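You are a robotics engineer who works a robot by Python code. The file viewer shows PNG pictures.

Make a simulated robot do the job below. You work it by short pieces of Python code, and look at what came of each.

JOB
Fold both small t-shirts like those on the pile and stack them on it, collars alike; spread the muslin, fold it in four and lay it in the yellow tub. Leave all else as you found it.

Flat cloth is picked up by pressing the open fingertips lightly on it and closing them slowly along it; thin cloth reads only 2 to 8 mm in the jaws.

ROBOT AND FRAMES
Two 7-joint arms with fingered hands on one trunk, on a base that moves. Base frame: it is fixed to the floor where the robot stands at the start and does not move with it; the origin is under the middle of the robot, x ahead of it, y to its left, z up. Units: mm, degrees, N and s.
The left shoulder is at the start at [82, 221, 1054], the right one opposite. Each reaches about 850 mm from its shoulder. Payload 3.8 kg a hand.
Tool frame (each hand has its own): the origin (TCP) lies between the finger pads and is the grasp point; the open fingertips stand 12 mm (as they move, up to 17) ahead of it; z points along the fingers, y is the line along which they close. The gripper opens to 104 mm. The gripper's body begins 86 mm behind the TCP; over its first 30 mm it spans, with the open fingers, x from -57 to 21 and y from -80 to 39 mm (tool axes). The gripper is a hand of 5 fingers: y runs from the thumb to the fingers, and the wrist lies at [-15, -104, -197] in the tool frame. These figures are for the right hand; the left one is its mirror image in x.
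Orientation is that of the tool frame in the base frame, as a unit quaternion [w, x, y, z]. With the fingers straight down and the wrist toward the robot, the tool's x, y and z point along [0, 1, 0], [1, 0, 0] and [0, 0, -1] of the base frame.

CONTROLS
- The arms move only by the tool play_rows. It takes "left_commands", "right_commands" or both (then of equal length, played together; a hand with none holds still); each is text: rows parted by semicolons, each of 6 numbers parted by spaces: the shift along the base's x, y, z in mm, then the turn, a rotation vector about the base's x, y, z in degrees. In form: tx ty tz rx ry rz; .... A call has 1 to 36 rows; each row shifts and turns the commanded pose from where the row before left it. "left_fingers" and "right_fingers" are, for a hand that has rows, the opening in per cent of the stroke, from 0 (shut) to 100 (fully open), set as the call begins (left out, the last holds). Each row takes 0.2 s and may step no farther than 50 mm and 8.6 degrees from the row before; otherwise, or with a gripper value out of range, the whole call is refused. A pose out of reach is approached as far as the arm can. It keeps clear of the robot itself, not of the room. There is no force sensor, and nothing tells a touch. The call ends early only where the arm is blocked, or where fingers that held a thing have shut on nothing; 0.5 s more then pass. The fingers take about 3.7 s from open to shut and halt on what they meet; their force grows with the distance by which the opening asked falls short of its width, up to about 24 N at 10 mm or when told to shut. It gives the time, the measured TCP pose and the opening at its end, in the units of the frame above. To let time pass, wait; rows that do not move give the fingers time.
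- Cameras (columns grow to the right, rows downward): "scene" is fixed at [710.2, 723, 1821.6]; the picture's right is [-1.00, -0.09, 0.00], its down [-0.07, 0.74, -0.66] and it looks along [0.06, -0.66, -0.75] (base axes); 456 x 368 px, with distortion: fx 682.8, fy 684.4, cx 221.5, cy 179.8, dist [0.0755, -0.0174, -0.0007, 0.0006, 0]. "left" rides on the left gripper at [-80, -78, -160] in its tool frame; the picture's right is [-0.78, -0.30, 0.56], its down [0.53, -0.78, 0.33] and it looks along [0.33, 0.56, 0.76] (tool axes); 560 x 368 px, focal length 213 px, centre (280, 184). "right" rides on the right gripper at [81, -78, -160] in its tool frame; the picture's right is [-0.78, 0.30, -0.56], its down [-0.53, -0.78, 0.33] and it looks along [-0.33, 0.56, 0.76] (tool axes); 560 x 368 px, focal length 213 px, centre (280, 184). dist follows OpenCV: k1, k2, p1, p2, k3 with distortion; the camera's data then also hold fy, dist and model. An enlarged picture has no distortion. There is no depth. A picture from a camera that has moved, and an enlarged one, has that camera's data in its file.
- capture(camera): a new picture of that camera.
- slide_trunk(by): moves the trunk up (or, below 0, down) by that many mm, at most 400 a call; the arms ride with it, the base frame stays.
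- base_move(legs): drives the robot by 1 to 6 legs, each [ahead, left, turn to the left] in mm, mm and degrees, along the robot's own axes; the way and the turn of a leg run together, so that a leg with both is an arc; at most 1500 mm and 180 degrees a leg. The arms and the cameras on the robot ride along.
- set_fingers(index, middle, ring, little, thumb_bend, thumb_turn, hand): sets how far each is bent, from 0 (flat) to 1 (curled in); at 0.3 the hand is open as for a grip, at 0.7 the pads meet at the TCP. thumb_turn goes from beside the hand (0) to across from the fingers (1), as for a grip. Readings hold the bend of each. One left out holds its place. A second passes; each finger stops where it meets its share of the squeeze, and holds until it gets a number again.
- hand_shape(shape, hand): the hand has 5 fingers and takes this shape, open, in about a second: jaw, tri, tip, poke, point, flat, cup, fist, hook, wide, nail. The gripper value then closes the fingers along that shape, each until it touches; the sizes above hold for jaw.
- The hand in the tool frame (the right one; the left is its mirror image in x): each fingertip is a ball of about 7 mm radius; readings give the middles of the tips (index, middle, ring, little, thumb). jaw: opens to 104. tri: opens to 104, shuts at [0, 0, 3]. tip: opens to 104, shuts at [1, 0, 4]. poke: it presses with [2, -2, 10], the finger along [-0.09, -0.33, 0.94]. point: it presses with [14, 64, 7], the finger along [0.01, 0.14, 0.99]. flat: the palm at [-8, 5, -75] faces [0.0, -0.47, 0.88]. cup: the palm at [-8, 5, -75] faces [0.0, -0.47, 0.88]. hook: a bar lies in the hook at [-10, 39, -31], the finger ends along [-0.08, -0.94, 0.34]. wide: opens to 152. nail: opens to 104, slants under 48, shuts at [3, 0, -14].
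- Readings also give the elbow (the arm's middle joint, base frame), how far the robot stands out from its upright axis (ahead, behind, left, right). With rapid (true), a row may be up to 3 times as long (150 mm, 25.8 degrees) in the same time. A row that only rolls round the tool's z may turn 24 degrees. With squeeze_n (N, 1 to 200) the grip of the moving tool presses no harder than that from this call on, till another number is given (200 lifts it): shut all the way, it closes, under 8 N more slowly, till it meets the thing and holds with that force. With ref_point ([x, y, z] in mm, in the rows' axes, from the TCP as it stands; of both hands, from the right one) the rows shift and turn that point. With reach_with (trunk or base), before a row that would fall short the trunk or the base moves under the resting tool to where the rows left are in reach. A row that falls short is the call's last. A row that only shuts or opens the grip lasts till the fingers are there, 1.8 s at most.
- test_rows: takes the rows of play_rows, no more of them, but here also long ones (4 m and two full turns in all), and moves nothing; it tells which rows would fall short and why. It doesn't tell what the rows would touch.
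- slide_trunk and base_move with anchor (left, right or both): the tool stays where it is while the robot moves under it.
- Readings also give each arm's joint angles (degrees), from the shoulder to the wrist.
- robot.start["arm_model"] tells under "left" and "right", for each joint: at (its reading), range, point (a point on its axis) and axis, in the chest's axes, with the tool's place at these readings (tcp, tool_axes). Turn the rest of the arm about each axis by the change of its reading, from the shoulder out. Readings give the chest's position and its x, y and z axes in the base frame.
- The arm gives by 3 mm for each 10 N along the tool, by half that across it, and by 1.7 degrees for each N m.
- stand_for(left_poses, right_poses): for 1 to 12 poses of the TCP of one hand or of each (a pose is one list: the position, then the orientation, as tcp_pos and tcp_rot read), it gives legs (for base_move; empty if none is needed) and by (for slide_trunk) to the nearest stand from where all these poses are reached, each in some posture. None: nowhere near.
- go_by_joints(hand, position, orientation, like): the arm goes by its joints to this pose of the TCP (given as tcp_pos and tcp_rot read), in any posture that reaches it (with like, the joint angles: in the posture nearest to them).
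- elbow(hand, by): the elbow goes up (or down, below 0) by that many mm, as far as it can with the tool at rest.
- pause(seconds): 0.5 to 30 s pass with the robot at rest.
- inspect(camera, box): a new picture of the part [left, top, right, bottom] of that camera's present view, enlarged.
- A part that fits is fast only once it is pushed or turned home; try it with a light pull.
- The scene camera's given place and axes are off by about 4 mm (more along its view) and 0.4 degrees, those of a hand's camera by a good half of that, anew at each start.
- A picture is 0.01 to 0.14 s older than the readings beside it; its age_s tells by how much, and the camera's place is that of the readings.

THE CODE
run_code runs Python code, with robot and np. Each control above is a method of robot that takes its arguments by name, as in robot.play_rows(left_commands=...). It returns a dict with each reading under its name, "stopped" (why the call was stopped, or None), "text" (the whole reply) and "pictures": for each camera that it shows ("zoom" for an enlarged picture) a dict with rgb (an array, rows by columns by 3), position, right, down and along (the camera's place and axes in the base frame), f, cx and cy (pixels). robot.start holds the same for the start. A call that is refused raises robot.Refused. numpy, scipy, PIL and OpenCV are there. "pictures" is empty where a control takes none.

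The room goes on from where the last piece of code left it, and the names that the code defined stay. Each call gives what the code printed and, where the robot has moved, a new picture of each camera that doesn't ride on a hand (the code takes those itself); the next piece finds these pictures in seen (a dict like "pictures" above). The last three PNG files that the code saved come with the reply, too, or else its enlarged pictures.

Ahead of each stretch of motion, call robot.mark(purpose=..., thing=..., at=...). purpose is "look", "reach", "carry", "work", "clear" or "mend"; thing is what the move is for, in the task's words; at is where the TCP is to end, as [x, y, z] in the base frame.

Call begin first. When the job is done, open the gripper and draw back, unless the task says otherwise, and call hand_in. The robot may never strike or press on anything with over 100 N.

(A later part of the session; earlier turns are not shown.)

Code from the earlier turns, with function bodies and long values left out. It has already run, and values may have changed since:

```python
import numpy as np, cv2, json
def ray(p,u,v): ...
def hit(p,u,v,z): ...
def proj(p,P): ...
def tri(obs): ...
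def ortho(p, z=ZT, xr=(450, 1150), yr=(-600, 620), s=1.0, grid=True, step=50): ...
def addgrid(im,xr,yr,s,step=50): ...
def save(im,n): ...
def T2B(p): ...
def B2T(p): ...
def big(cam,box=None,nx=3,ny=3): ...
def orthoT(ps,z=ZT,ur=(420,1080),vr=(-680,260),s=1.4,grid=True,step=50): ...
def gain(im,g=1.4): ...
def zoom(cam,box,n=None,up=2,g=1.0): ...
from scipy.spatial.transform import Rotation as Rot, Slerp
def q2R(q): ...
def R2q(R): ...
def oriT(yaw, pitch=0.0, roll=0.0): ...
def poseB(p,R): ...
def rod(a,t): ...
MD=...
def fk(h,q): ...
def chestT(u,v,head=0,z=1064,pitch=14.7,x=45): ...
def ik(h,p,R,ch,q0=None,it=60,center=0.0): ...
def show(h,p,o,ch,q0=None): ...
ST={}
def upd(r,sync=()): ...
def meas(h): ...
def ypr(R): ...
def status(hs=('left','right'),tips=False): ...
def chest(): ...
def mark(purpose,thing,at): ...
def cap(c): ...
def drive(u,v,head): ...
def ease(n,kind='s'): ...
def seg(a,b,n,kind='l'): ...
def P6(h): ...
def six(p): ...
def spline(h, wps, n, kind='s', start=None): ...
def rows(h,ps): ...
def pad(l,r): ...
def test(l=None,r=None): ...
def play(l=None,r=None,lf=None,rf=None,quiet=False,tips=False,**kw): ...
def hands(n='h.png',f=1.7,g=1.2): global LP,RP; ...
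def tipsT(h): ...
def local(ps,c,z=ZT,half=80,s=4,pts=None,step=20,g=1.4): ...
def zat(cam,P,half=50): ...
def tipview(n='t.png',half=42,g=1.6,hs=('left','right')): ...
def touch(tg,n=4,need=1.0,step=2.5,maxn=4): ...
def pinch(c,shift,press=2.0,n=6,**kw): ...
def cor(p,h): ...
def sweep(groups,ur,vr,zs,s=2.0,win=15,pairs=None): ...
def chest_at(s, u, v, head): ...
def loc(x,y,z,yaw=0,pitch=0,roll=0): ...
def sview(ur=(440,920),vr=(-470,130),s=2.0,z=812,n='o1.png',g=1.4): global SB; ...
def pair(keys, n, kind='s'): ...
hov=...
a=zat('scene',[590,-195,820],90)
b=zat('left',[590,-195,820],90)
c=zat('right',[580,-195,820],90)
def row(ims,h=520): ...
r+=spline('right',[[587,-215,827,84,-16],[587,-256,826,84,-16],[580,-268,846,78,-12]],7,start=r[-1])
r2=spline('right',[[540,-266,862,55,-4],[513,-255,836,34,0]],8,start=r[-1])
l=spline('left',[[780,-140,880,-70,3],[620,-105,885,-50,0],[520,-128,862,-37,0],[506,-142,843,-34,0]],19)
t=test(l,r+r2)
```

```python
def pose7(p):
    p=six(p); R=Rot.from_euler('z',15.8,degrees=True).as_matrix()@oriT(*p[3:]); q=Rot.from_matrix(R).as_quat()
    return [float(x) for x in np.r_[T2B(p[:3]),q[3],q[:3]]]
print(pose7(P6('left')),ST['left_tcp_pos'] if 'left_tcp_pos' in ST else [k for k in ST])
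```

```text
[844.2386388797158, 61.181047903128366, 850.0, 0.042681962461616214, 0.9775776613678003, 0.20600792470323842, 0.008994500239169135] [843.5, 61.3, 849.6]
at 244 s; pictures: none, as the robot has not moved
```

```python
c0,Rc0=chest(); print(c0,Rc0.round(2))
for h in('left','right'): print(MD[h]['rg'].round().tolist())
for du,dz in((0,0),(-40,0),(-70,0),(0,60),(-30,60),(-30,120),(0,120)):
    ch=(c0+[du,0,dz],Rc0); print('du,dz',du,dz)
    show('left',[505,-140,817],(-34,0),ch,ST['left_joint angles']); show('right',[510,-257,808],(34,0),ch,ST['right_joint angles'])
    show('left',[850,-135,838],(-30,-15),ch,ST['left_joint angles']); show('right',[850,-257,830],(30,-15),ch,ST['right_joint angles'])
```

```text
[ 213.9248512  -188.98785156 1147.7       ] [[ 0.99 -0.    0.15]
 [ 0.    1.    0.  ]
 [-0.15  0.    0.99]]
[[-66.0, 170.0], [-23.0, 147.0], [-147.0, 147.0], [2.0, 144.0], [-164.0, 164.0], [-115.0, 115.0], [-172.0, 172.0]]
[[-66.0, 170.0], [-23.0, 147.0], [-147.0, 147.0], [2.0, 144.0], [-164.0, 164.0], [-115.0, 115.0], [-172.0, 172.0]]
du,dz 0 0
left [505, -140, 817] (-34, 0) err 10 marg 0 [ 59.  54. -86. 144.  24. -71.  58.] [ 403.  253. 1020.]
right [510, -257, 808] (34, 0) err 10 marg 0 [ 37.  57. -66. 144.  23. -70.  47.] [ 352. -640.  989.]
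left [850, -135, 838] (-30, -15) err 0 marg 38 [ 88.  15. -86.  52.  78. -63.   8.] [ 538.   78. 1090.]
right [850, -257, 830] (30, -15) err 0 marg 39 [ 80.  16. -71.  54.  65. -68.   6.] [ 530. -461. 1058.]
du,dz -40 0
left [505, -140, 817] (-34, 0) err 0 marg 4 [ 60.  55. -83. 140.  28. -68.  55.] [ 365.  254. 1025.]
right [510, -257, 808] (34, 0) err 0 marg 4 [ 46.  58. -70. 140.  27. -66.  47.] [ 332. -642. 1006.]
left [850, -135, 838] (-30, -15) err 0 marg 16 [ 89.  -3. -83.  18.  84. -62. -11.] [ 499.  -11. 1098.]
right [850, -257, 830] (30, -15) err 0 marg 22 [ 85.   1. -69.  24.  69. -64. -10.] [ 501. -389. 1084.]
du,dz -70 0
left [505, -140, 817] (-34, 0) err 0 marg 9 [ 63.  53. -82. 135.  32. -65.  52.] [ 345.  249. 1030.]
right [510, -257, 808] (34, 0) err 0 marg 9 [ 48.  56. -69. 135.  31. -65.  44.] [ 313. -635. 1005.]
left [850, -135, 838] (-30, -15) err 30 marg 7 [ 89.  -7. -84.   9.  87. -60. -16.] [ 466.  -31. 1098.]
right [850, -257, 830] (30, -15) err 31 marg 0 [ 88.  -9. -67.   2.  72. -60. -21.] [ 465. -334. 1104.]
du,dz 0 60
left [505, -140, 817] (-34, 0) err 0 marg 5 [ 45.  55. -84. 139.  11. -65.  57.] [ 369.  253. 1048.]
right [510, -257, 808] (34, 0) err 0 marg 6 [ 34.  58. -74. 138.  11. -61.  51.] [ 340. -642. 1044.]
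left [850, -135, 838] (-30, -15) err 0 marg 34 [ 82.  11. -86.  45.  76. -57.   5.] [ 533.   61. 1122.]
right [850, -257, 830] (30, -15) err 0 marg 35 [ 75.  12. -71.  47.  63. -62.   2.] [ 525. -445. 1095.]
du,dz -30 60
left [505, -140, 817] (-34, 0) err 0 marg 9 [ 49.  53. -83. 135.  16. -63.  55.] [ 352.  249. 1053.]
right [510, -257, 808] (34, 0) err 0 marg 10 [ 37.  56. -72. 134.  17. -60.  48.] [ 322. -636. 1043.]
left [850, -135, 838] (-30, -15) err 0 marg 9 [ 81.  -7. -53.  11.  55. -58. -16.] [ 501.  -28. 1133.]
right [850, -257, 830] (30, -15) err 0 marg 17 [ 80.  -1. -69.  19.  68. -58. -12.] [ 504. -377. 1120.]
du,dz -30 120
left [505, -140, 817] (-34, 0) err 0 marg 18 [ 39.  50. -81. 126.   9. -56.  53.] [ 333.  239. 1085.]
right [510, -257, 808] (34, 0) err 0 marg 19 [ 31.  52. -72. 125.   9. -53.  48.] [ 309. -624. 1080.]
left [850, -135, 838] (-30, -15) err 26 marg 16 [ 77.  -2. -86.  18.  83. -50. -11.] [ 494.   -9. 1159.]
right [850, -257, 830] (30, -15) err 23 marg 0 [ 77. -10. -70.   2.  73. -49. -22.] [ 491. -333. 1168.]
du,dz 0 120
left [505, -140, 817] (-34, 0) err 0 marg 14 [ 35.  52. -82. 130.   4. -58.  55.] [ 348.  243. 1082.]
right [510, -257, 808] (34, 0) err 0 marg 15 [ 28.  54. -74. 129.   4. -54.  51.] [ 326. -630. 1082.]
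left [850, -135, 838] (-30, -15) err 0 marg 27 [ 77.   4. -86.  32.  77. -51.  -2.] [ 526.   26. 1157.]
right [850, -257, 830] (30, -15) err 0 marg 29 [ 72.   6. -71.  33.  64. -54.  -4.] [ 520. -411. 1139.]
at 244 s; pictures: none, as the robot has not moved
```

```python
mark('reach','teal t-shirt: shoulders for the half fold',[506,-142,843])
upd(robot.slide_trunk(by=100,anchor='both'),('left','right')); status()
mark('work','teal t-shirt: smooth the sleeve, then to the shoulders',[586,-262,829])
r=spline('right',[[585,-192,846,84,-14],[586,-184,829,84,-16]],4)
r+=spline('right',[[587,-215,827,84,-16],[587,-256,826,84,-16],[580,-268,846,78,-12]],7,start=r[-1])
r2=spline('right',[[540,-268,860,55,-4],[511,-259,834,33,0]],9,start=r[-1])
l=spline('left',[[780,-140,880,-70,3],[620,-105,885,-50,0],[520,-125,862,-37,0],[504,-139,842,-33,0]],20)
t=test(l,r+r2)
if t['text'].startswith('every'):
    play(l[:11],r,quiet=True); mark('reach','teal t-shirt: shoulders for the half fold',[504,-139,842])
    play(l[11:],r2,lf=25,rf=25,tips=True); hov(810,803)
    save(gain(zat('scene',[600,-195,820],130)['rgb'],1.7),'t.png')
```

```text
t 245.3 stopped None base [ 199. -191.] 0.1 chest [ 198. -189. 1202.] [-275.0, 181.0]
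  left [ 829.  -170.4  848.4] [-82.1   5.   -0.2] dev [0. 0. 0.] w 19.6 q [ 75.   4. -68.  25. 105. -65. -77.] elb [ 515.   29. 1108.]
  right [ 582.6 -212.1  855.1] [80.  -9.9  0. ] dev [0. 0. 0.] w 17.9 q [ 60.  40. -74. 113.  68. -66. -13.] elb [ 439. -577. 1066.]
left 20 max step 23.6 mm 3.0 deg
right 20 max step 20.4 mm 6.4 deg
every row is in reach
left fingertips at the last pose, as now bent (base frame): [[537.0, -8.0, 839.0], [542.0, 8.0, 839.0], [547.0, 25.0, 844.0], [553.0, 38.0, 856.0], [506.0, 8.0, 840.0]]
right fingertips at the last pose, as now bent (base frame): [[568.0, -95.0, 831.0], [582.0, -105.0, 831.0], [594.0, -117.0, 835.0], [606.0, -124.0, 848.0], [551.0, -124.0, 832.0]]
t 250.4 stopped None base [ 199. -191.] 0.1 chest [ 197. -189. 1204.] [-275.0, 181.0]
  left [ 503.4 -139.4  843.2] [-32.8   0.1   0.3] dev [-0.6 -0.4  1.2] w 25.2 q [ 50.  55. -86. 141.  17. -68.  59.] elb [ 373.  254. 1065.]
    tips [[-6.7, 19.8, 4.1], [11.6, 20.3, 3.4], [28.0, 20.8, -0.4], [43.4, 22.7, -11.7], [-0.2, -20.6, 3.2]] [0.61, 0.61, 0.6, 0.6, 0.6, 1.0]
  right [ 511.1 -259.5  835. ] [32.8  0.   0.3] dev [ 0.1 -0.5  1. ] w 23.8 q [ 36.  59. -72. 140.  18. -64.  51.] elb [ 337. -644. 1054.]
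    tips [[6.5, 19.9, 4.2], [-11.3, 19.8, 3.7], [-28.1, 21.4, 0.2], [-42.4, 22.8, -13.5], [-0.8, -21.0, 3.0]] [0.6, 0.6, 0.6, 0.6, 0.61, 1.0]
at 250 s; pictures: scene, o1.png, t.png
```

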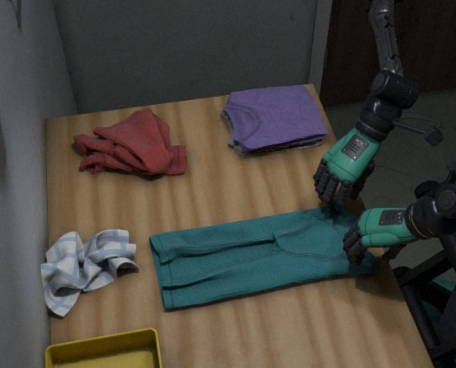

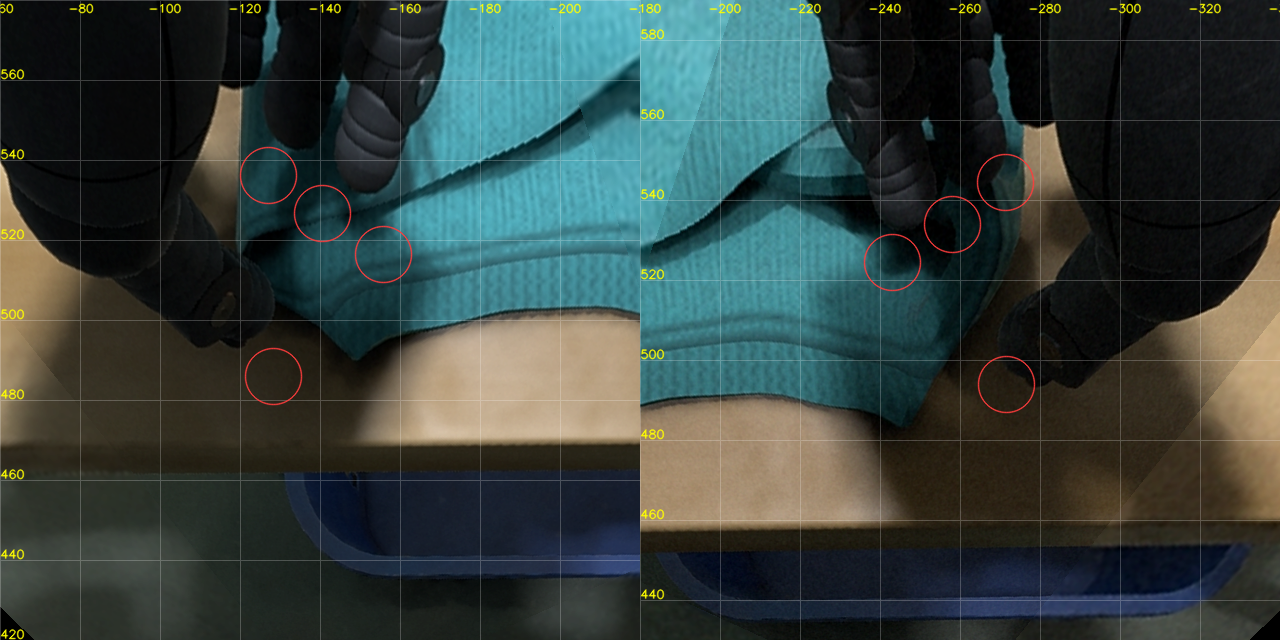

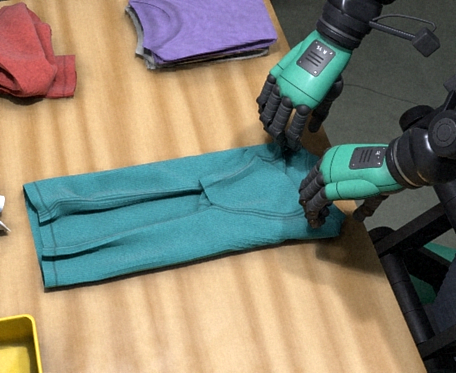

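```python
tg=dict(left=[521,-144,821,-33,0,-7],right=[522,-249,812,33,0,7])
l=seg(P6('left'),tg['left'],4,'s'); r=seg(P6('right'),tg['right'],4,'s')
t=test(l,r)
if t['text'].startswith('every'):
    mark('reach','teal t-shirt: shoulders for the half fold',[521,-144,818])
    c=touch(tg); print(c)
    tipview('t.png',50); hov(810,803)
```

```text
left 4 max step 8.2 mm 2.1 deg
right 4 max step 7.9 mm 2.1 deg
every row is in reach
left fingertips at the last pose, as now bent (base frame): [[557.0, -9.0, 819.0], [562.0, 7.0, 817.0], [568.0, 23.0, 819.0], [575.0, 38.0, 829.0], [520.0, 8.0, 819.0]]
right fingertips at the last pose, as now bent (base frame): [[578.0, -79.0, 810.0], [591.0, -90.0, 808.0], [605.0, -101.0, 810.0], [618.0, -109.0, 821.0], [556.0, -114.0, 810.0]]
touch {'left': (np.float64(821.0), np.float64(2.0)), 'right': (np.float64(812.0), np.float64(1.3))} None
{'left': array([ 521., -144.,  823.,  -33.,    0.,   -7.]), 'right': array([ 522. , -249. ,  813.3,   33. ,    0. ,    7. ])}
at 252 s; pictures: scene, t.png, o1.png
```

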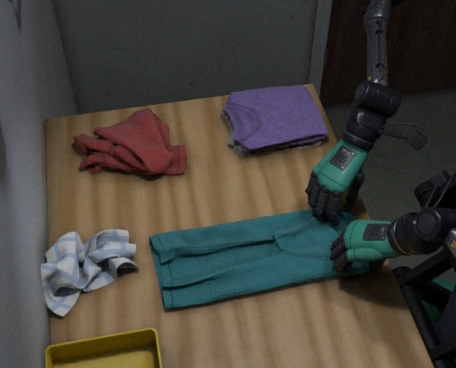

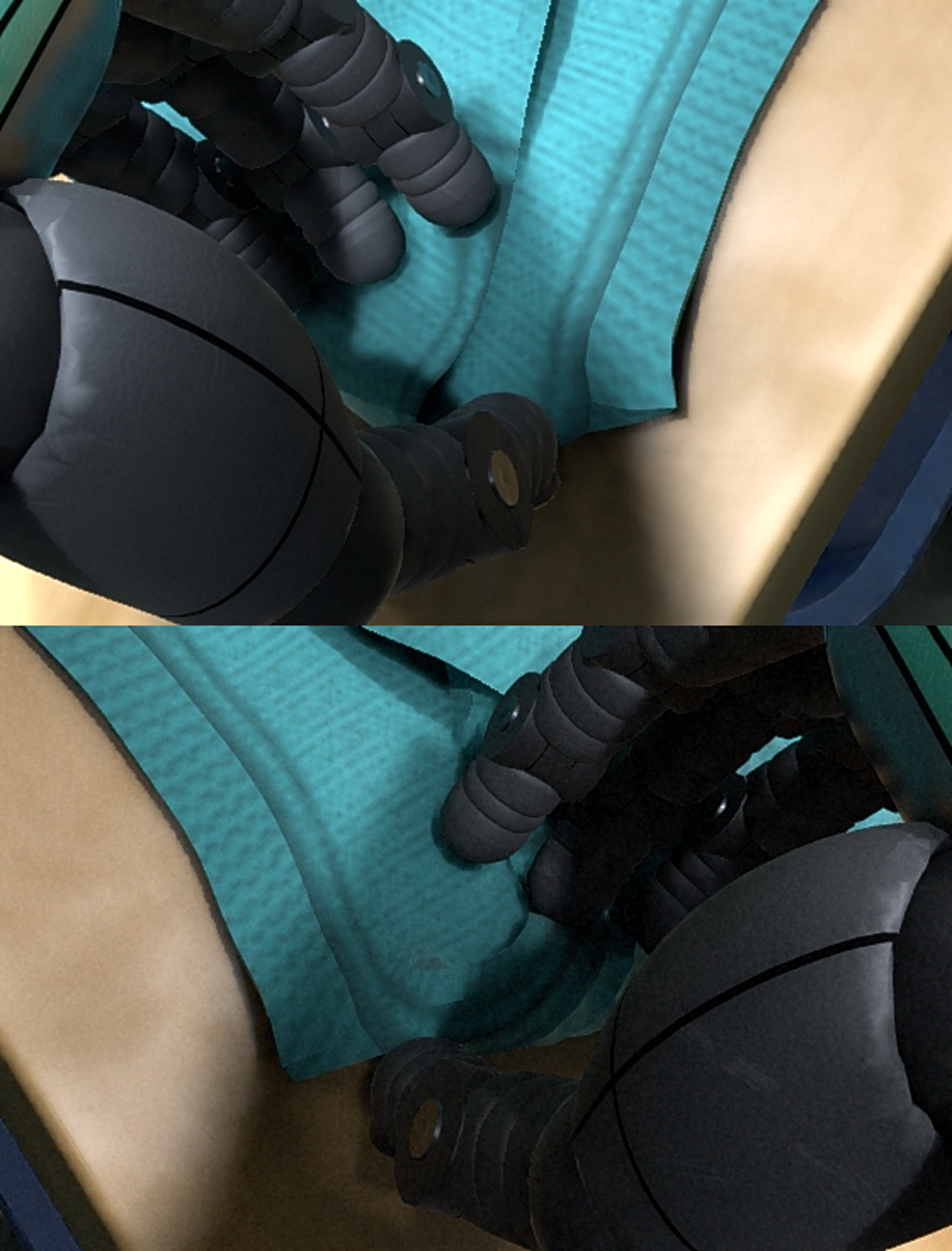

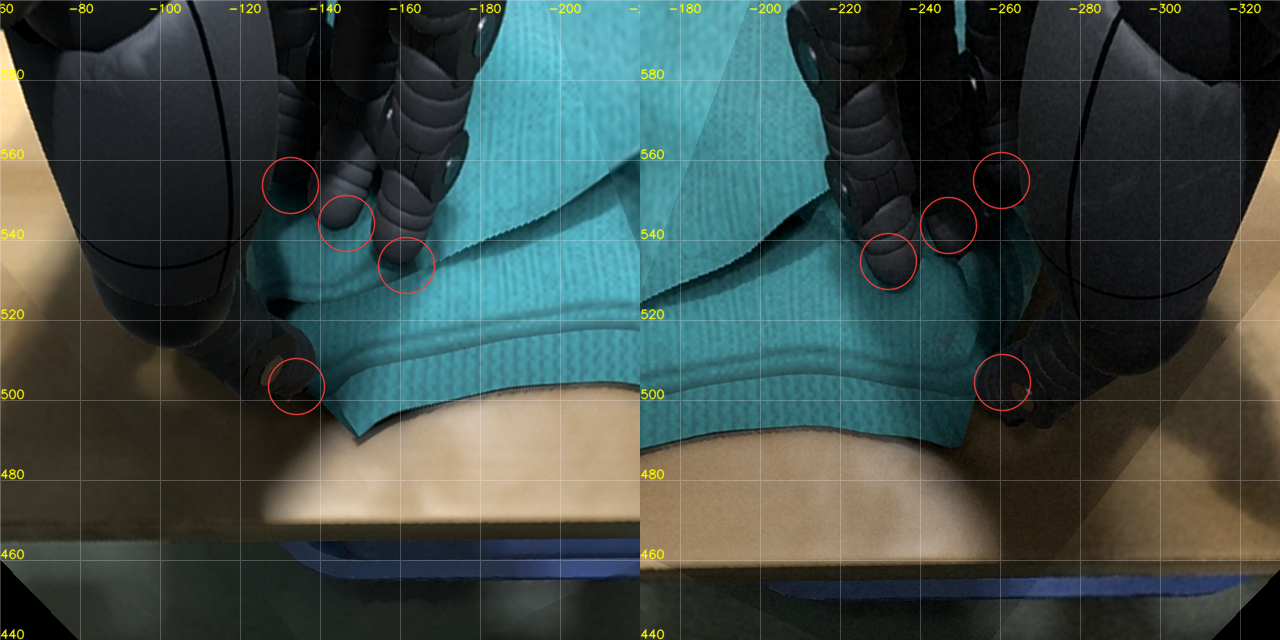

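```python
tg=dict(left=[523,-146,818.5,-33,4,-7],right=[524.5,-244.5,809.5,33,4,7])
l=seg(P6('left'),tg['left'],3,'s'); r=seg(P6('right'),tg['right'],3,'s')
t=test(l,r)
if t['text'].startswith('every'):
    c=touch(tg,n=3,need=2.2,step=2,maxn=2); print(c); status(tips=True)
    tipview('t.png',50)
```

```text
left 3 max step 1.5 mm 1.6 deg
right 3 max step 2.3 mm 1.6 deg
every row is in reach
left fingertips at the last pose, as now bent (base frame): [[560.0, -11.0, 818.0], [565.0, 5.0, 816.0], [571.0, 22.0, 818.0], [577.0, 37.0, 828.0], [523.0, 7.0, 816.0]]
right fingertips at the last pose, as now bent (base frame): [[579.0, -74.0, 809.0], [592.0, -86.0, 807.0], [606.0, -96.0, 809.0], [618.0, -105.0, 820.0], [557.0, -109.0, 806.0]]
touch {'left': (np.float64(818.5), np.float64(1.7)), 'right': (np.float64(809.5), np.float64(1.9))} None
touch {'left': (np.float64(816.5), np.float64(2.5)), 'right': (np.float64(807.5), np.float64(2.9))} None
{'left': array([ 523., -146.,  819.,  -33.,    4.,   -7.]), 'right': array([ 524.5, -244.5,  810.4,   33. ,    4. ,    7. ])}
t 253.3 stopped None base [ 200. -191.] 0.1 chest [ 196. -189. 1203.] [-275.0, 181.0]
  left [ 522.2 -146.1  819. ] [-32.8   4.1  -6.4] dev [-0.8 -0.1  2.5] w 26.3 q [ 48.  57. -86. 134.  15. -52.  61.] elb [ 361.  262. 1067.]
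    tips [[-6.7, 19.8, 4.1], [11.4, 19.8, 4.6], [28.0, 20.8, -0.4], [43.4, 22.7, -11.7], [-0.2, -20.6, 3.2]] [0.61, 0.6, 0.6, 0.6, 0.6, 1.0]
  right [ 523.4 -244.   810.4] [33.   4.   6.9] dev [-1.1  0.5  2.9] w 25.2 q [ 33.  59. -71. 134.  17. -51.  52.] elb [ 328. -644. 1048.]
    tips [[6.5, 19.9, 4.2], [-10.7, 19.7, 4.3], [-28.1, 21.4, 0.2], [-42.4, 22.8, -13.5], [-0.8, -21.0, 3.0]] [0.6, 0.61, 0.6, 0.6, 0.6, 1.0]
at 253 s; pictures: scene, t.png
```

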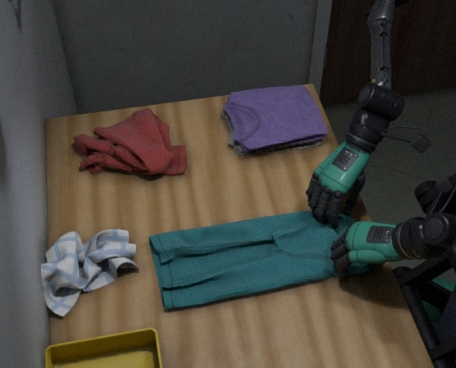

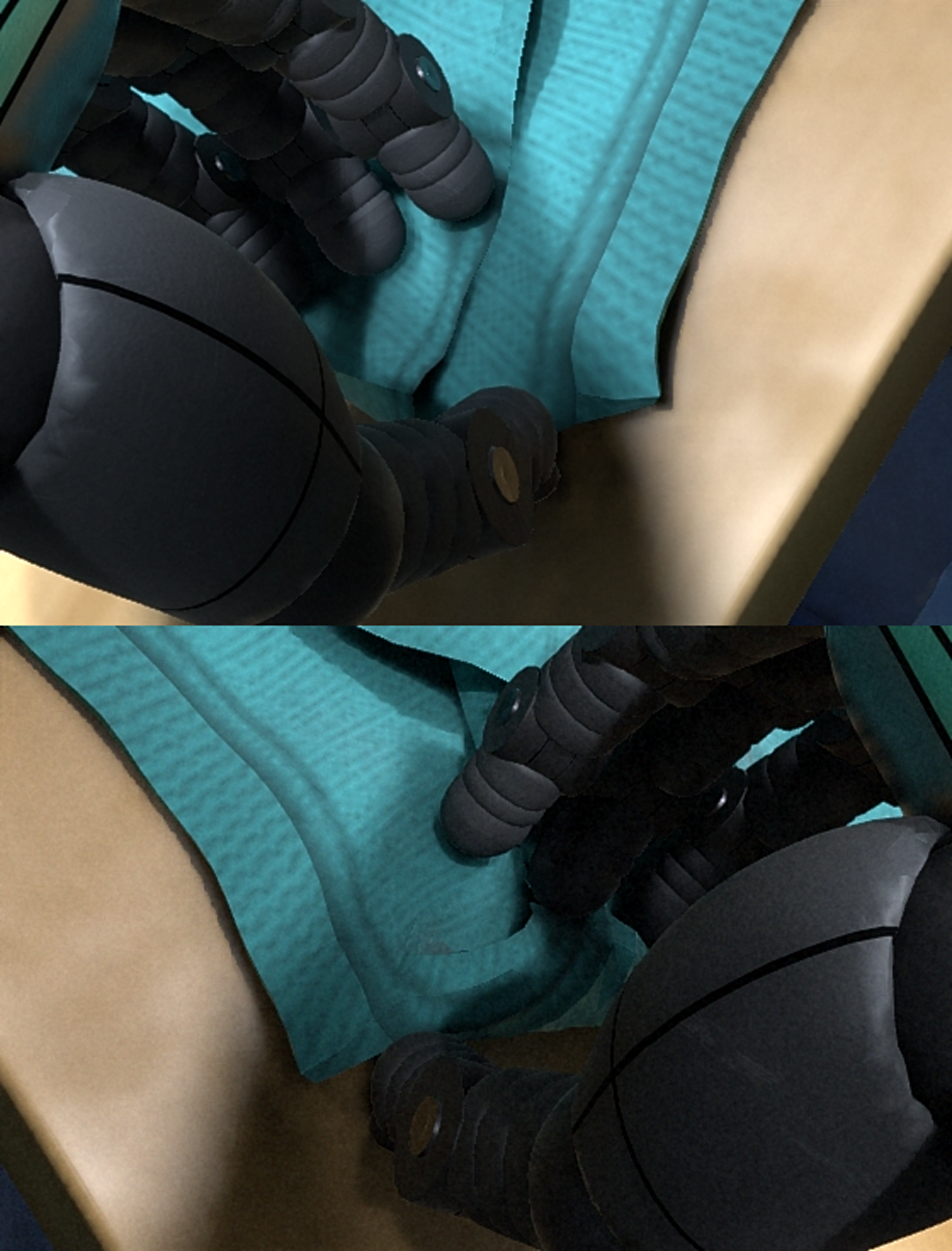

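```python
mark('work','teal t-shirt: half fold, collar end over to the hem',[820,-140,838])
pinch(c,dict(left=[9,-2],right=[9,2]),press=2.5,squeeze_n=18)
l=spline('left',[[535,-147,838,-33,2,-7],[548,-146,868,-33,0,-7]],5); r=spline('right',[[537,-244,830,33,2,7],[549,-245,860,33,0,7]],5)
play(l,r,tips=True); tipview('t.png',70)
save(gain(zat('scene',[560,-195,830],110)['rgb'],1.7),'o1.png')
```

```text
t 255.5 stopped None base [ 199. -191.] 0.1 chest [ 196. -189. 1203.] [-275.0, 181.0]
  left [ 530.6 -149.4  820.4] [-32.9   4.2  -6.7] dev [-1.4 -1.4  3.9] w 0.0 q [ 49.  56. -85. 133.  17. -52.  60.] elb [ 367.  259. 1066.]
    tips [[-5.9, 0.1, 3.8], [11.3, 3.1, 4.3], [27.7, -0.3, 0.2], [43.1, 1.8, -12.0], [-1.0, -6.0, 4.5]] [0.7, 0.71, 0.72, 0.72, 0.7, 1.0]
  right [ 532.7 -242.6  811.3] [33.1  4.   7. ] dev [-0.8 -0.1  3.4] w 0.0 q [ 34.  58. -71. 132.  19. -51.  51.] elb [ 333. -641. 1046.]
    tips [[3.6, 4.1, 3.6], [-11.5, 3.5, 2.5], [-27.5, -0.1, 0.3], [-43.5, 2.3, -11.7], [-1.0, -7.4, 4.3]] [0.69, 0.71, 0.71, 0.72, 0.7, 1.0]
t 257.4 stopped None base [ 199. -191.] 0.1 chest [ 197. -189. 1203.] [-275.0, 181.0]
  left [ 547.6 -146.1  869.5] [-33.    0.1  -7. ] dev [-0.4 -0.1  1.5] w 0.0 q [ 57.  56. -81. 135.  34. -59.  54.] elb [ 386.  258. 1087.]
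    tips [[-6.7, 2.4, 3.8], [11.0, 4.0, 5.7], [27.5, -1.5, 0.3], [43.1, 1.8, -12.0], [1.1, -4.1, 4.3]] [0.7, 0.7, 0.72, 0.72, 0.7, 1.0]
  right [ 548.8 -244.8  860.9] [33.3  0.2  7. ] dev [-0.2  0.2  0.9] w 0.0 q [ 42.  57. -67. 135.  34. -60.  46.] elb [ 356. -639. 1061.]
    tips [[3.6, 3.8, 4.5], [-11.2, 3.6, 3.2], [-27.5, -0.1, 0.3], [-43.5, 2.3, -11.7], [-1.0, -7.4, 4.3]] [0.69, 0.71, 0.72, 0.72, 0.7, 1.0]
at 257 s; pictures: scene, t.png, o1.png
```

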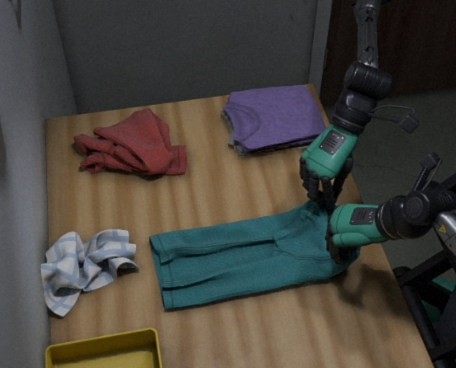

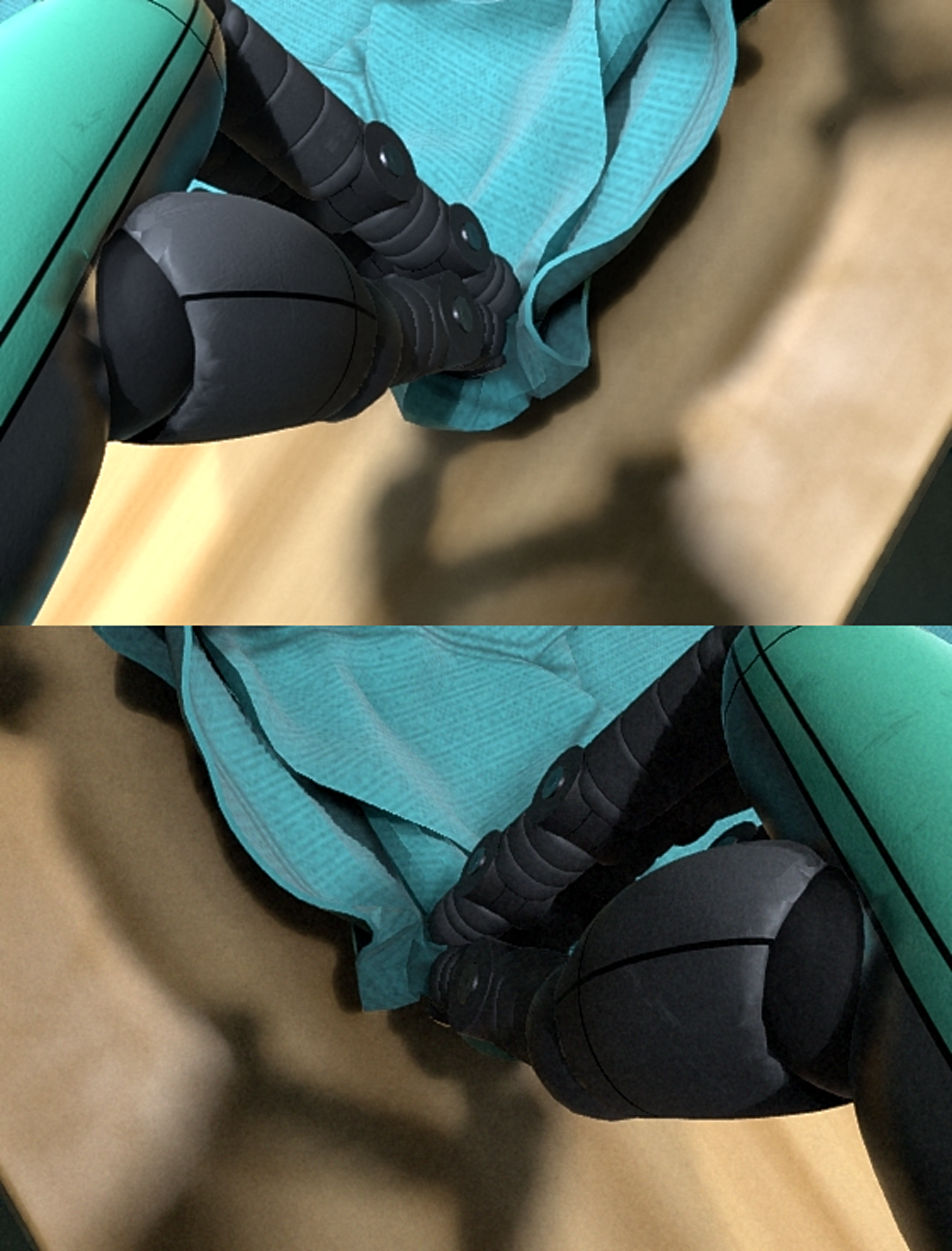

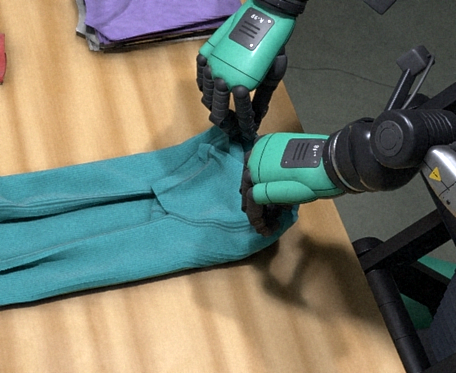

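```python
W=[(590,922,-3),(680,948,-10),(770,918,-18),(818,856,-22)]
l=spline('left',[[u,-144,z,-33,p,-7] for u,z,p in W],18); r=spline('right',[[u,-248,z-8,33,p,7] for u,z,p in W],18)
t=test(l,r)
if t['text'].startswith('every'):
    play(l,r); hands(); sview((620,960),(-360,-20),2.6,815)
```

```text
left 18 max step 24.2 mm 2.1 deg
right 18 max step 24.2 mm 2.1 deg
every row is in reach
left fingertips at the last pose, as now bent (base frame): [[824.0, 76.0, 853.0], [830.0, 93.0, 850.0], [831.0, 111.0, 854.0], [842.0, 124.0, 863.0], [820.0, 86.0, 855.0]]
right fingertips at the last pose, as now bent (base frame): [[852.0, -12.0, 844.0], [864.0, -22.0, 844.0], [874.0, -36.0, 845.0], [891.0, -43.0, 855.0], [850.0, -23.0, 848.0]]
t 261.5 stopped None base [ 200. -191.] 0.1 chest [ 197. -189. 1204.] [-275.0, 181.0]
  left [ 816.5 -144.5  857.1] [-32.9 -22.   -6.5] dev [-1.5 -0.5  1.1] w 0.0 q [ 78.   5. -74.  36.  75. -69.  -2.] elb [ 518.   32. 1121.]
  right [ 817.8 -248.7  848.9] [ 33.3 -22.1   7. ] dev [-0.2 -0.7  0.9] w 0.0 q [ 74.   6. -64.  36.  67. -72.  -5.] elb [ 515. -416. 1107.]
at 262 s; pictures: scene, h.png, o1.png
```

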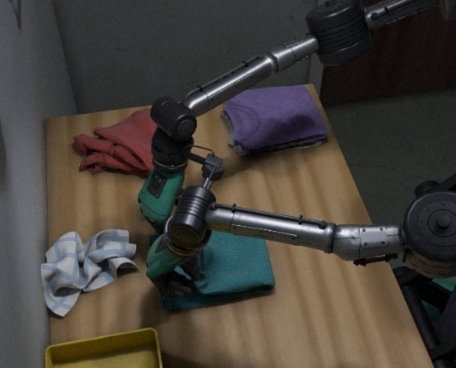

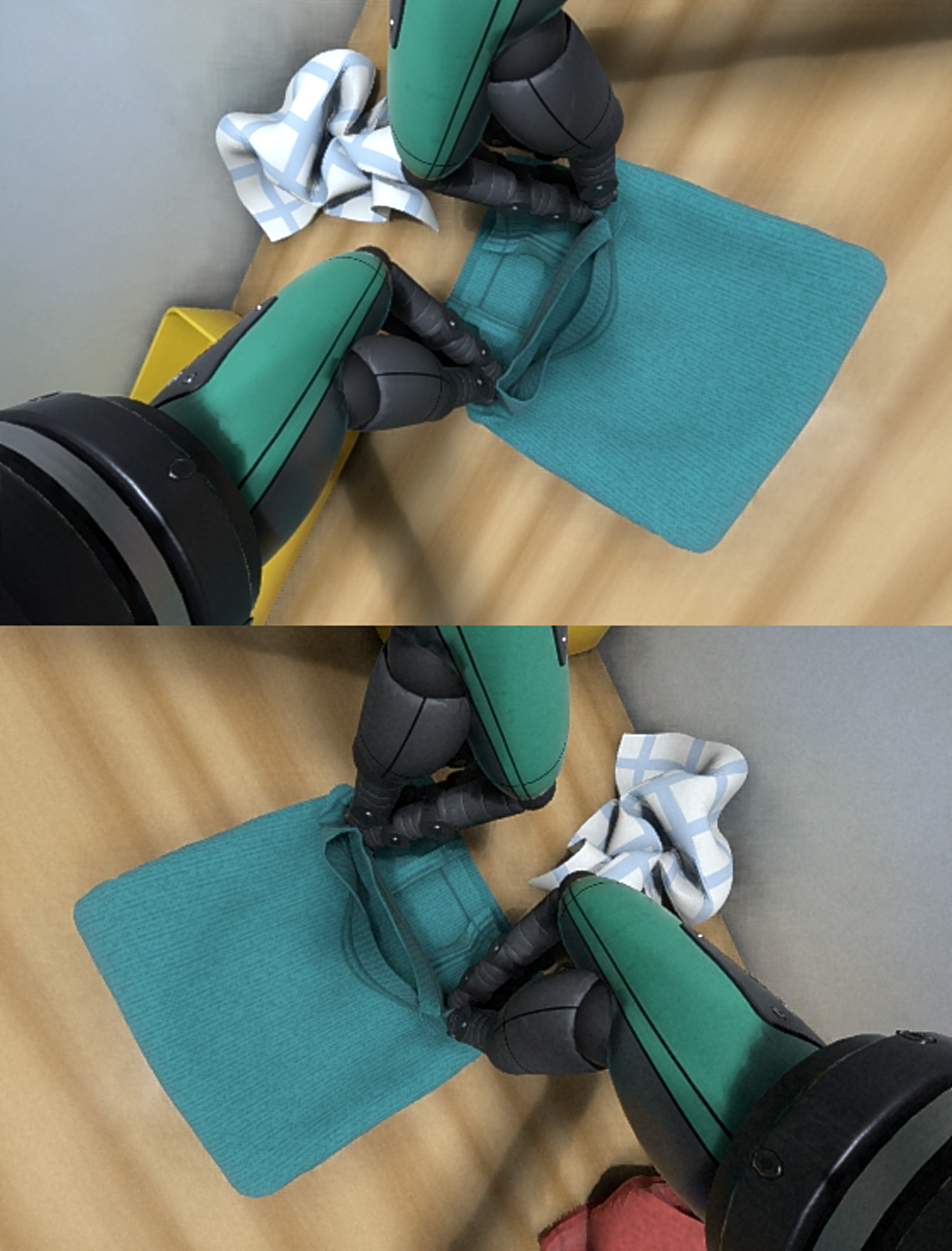

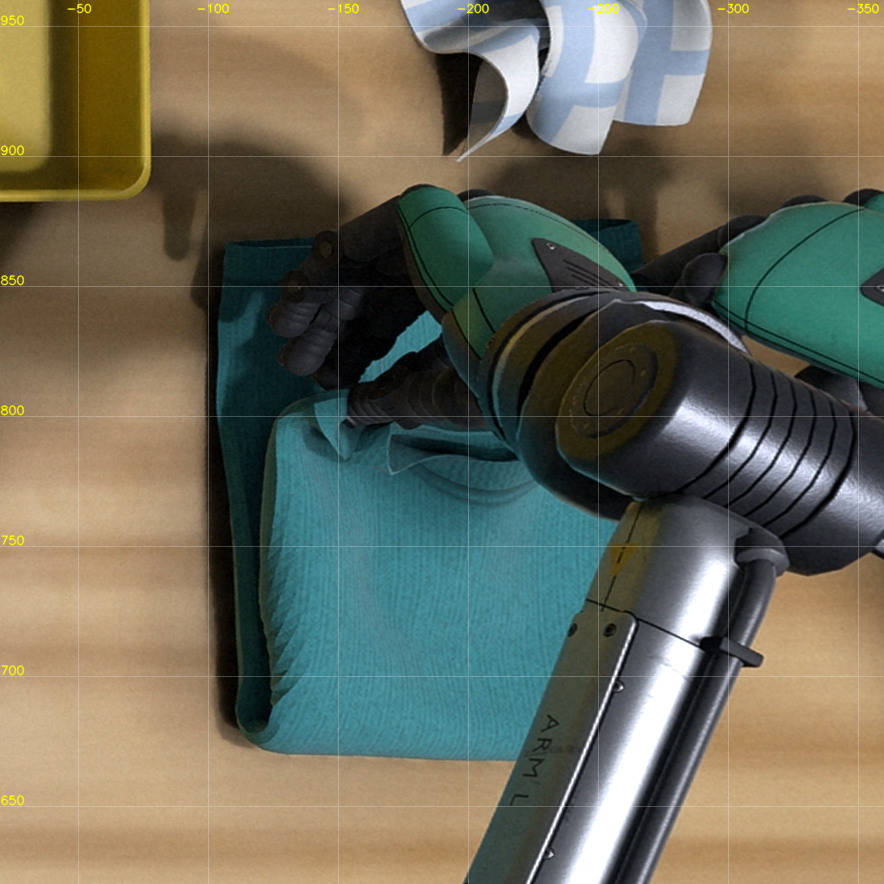

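```python
l=spline('left',[[826,-143,848,-33,-22,-7],[831,-142,838,-33,-20,-5]],4); r=spline('right',[[826,-249,840,33,-22,7],[831,-250,830,33,-20,5]],4)
play(l,r,quiet=True)
l=[l[-1]]*2+spline('left',[[828,-141,842,-33,-8,-4]],3); r=[r[-1]]*2+spline('right',[[828,-251,834,33,-8,4]],3)
play(l,r,lf=20,rf=20,tips=True); hands(); tipview('t.png',70); sview((620,960),(-360,-20),2.6,815)
```

```text
t 265.5 stopped None base [ 199. -191.] 0.1 chest [ 197. -189. 1203.] [-275.0, 181.0]
  left [ 827.4 -140.7  843.1] [-32.9  -7.8  -3.8] dev [-0.6  0.3  1.1] w 21.0 q [ 73.  19. -77.  58.  70. -54.   6.] elb [ 503.  100. 1099.]
    tips [[-5.7, 17.2, 4.2], [10.3, 18.7, 4.3], [27.5, 17.9, 0.6], [41.5, 20.1, -12.5], [-0.6, -18.8, 3.2]] [0.62, 0.62, 0.62, 0.62, 0.62, 1.0]
  right [ 827.7 -251.6  835.5] [33.1 -8.   4.1] dev [-0.3 -0.6  1.5] w 21.8 q [ 67.  19. -66.  58.  64. -58.   2.] elb [ 495. -479. 1077.]
    tips [[6.2, 17.9, 3.7], [-10.8, 17.8, 4.0], [-27.4, 17.6, 0.6], [-43.8, 19.7, -12.0], [-0.9, -18.1, 2.8]] [0.62, 0.62, 0.62, 0.62, 0.62, 1.0]
at 266 s; pictures: scene, h.png, t.png, o1.png
```

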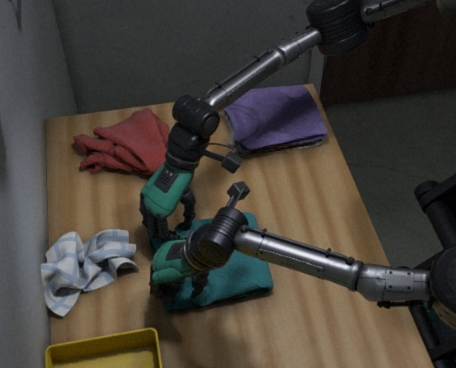

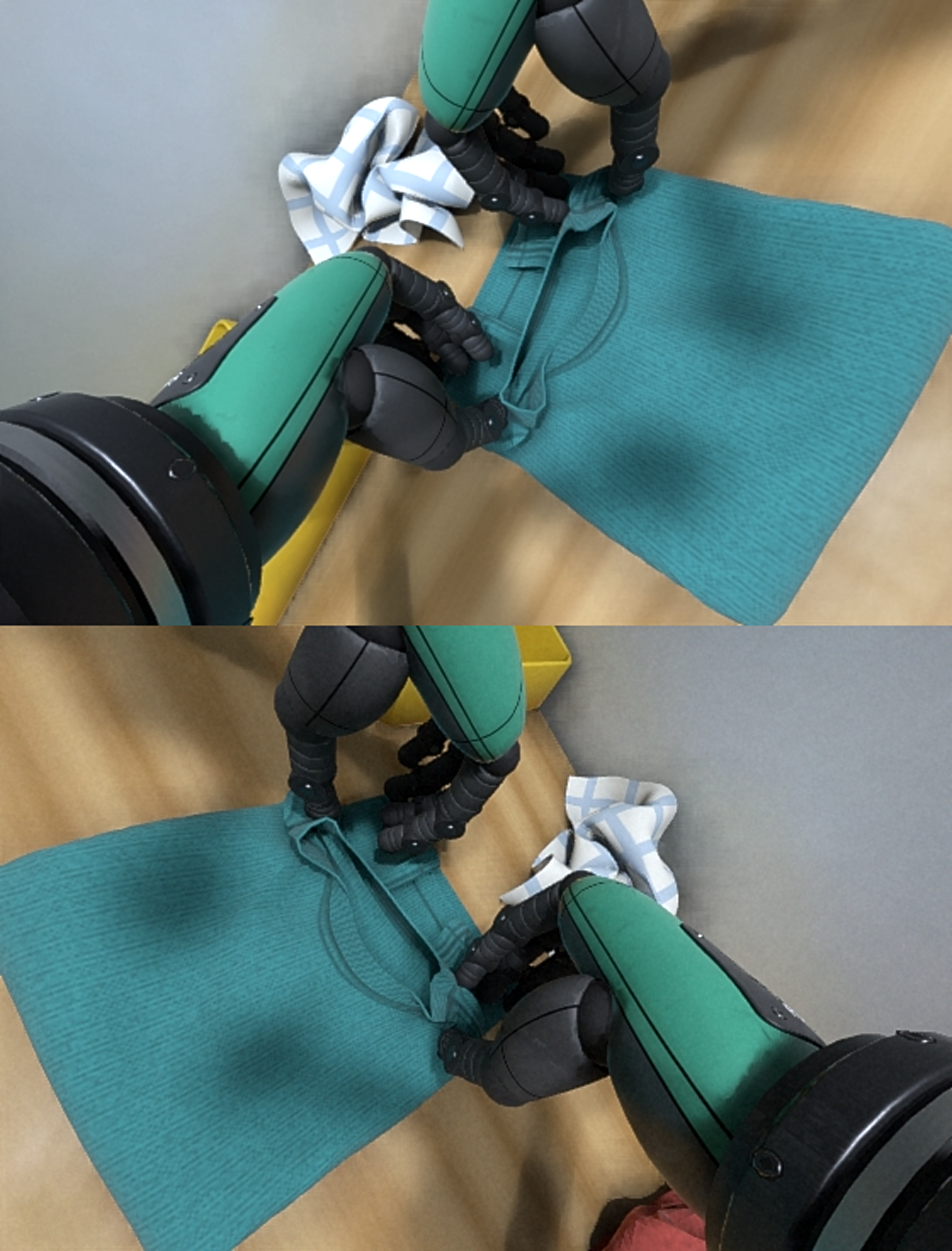

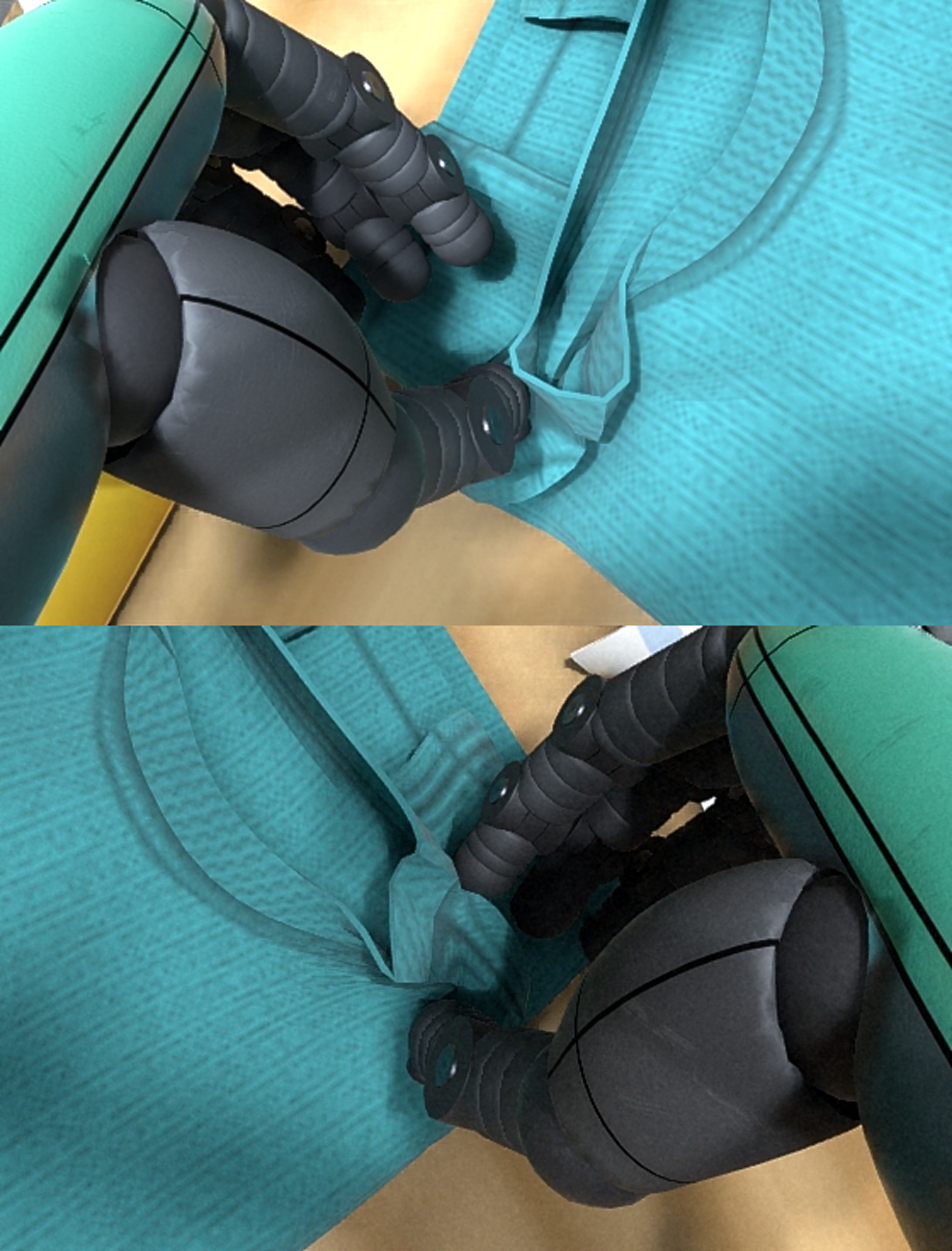

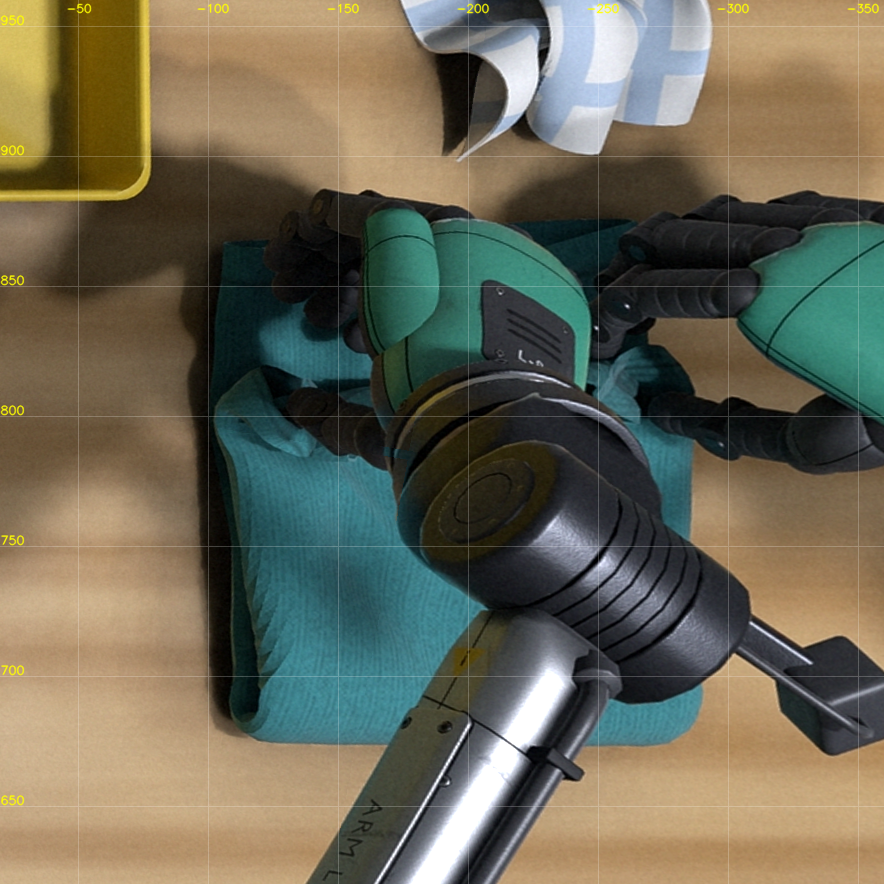

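```python
print(tipsT('left').round()); print(tipsT('right').round())
A=zat('left',[815,-190,835],95); B=zat('right',[815,-190,830],95)
save(np.vstack([np.hstack([local([cap('left'),A],[815,-195],z,half=110,s=3,pts=np.vstack([tipsT('left')[[0,1,2,4]],tipsT('right')[[0,1,2,4]]])),local([cap('right'),B],[815,-195],z-8,half=110,s=3,pts=np.vstack([tipsT('left')[[0,1,2,4]],tipsT('right')[[0,1,2,4]]]))]) for z in(828,840)]),'o1.png')
```

```text
[[ 838. -155.  837.]
 [ 848. -142.  836.]
 [ 857. -127.  838.]
 [ 868. -117.  850.]
 [ 811. -131.  843.]]
[[ 839. -237.  830.]
 [ 848. -251.  828.]
 [ 857. -265.  831.]
 [ 869. -278.  841.]
 [ 813. -262.  835.]]
at 266 s; pictures: o1.png
```

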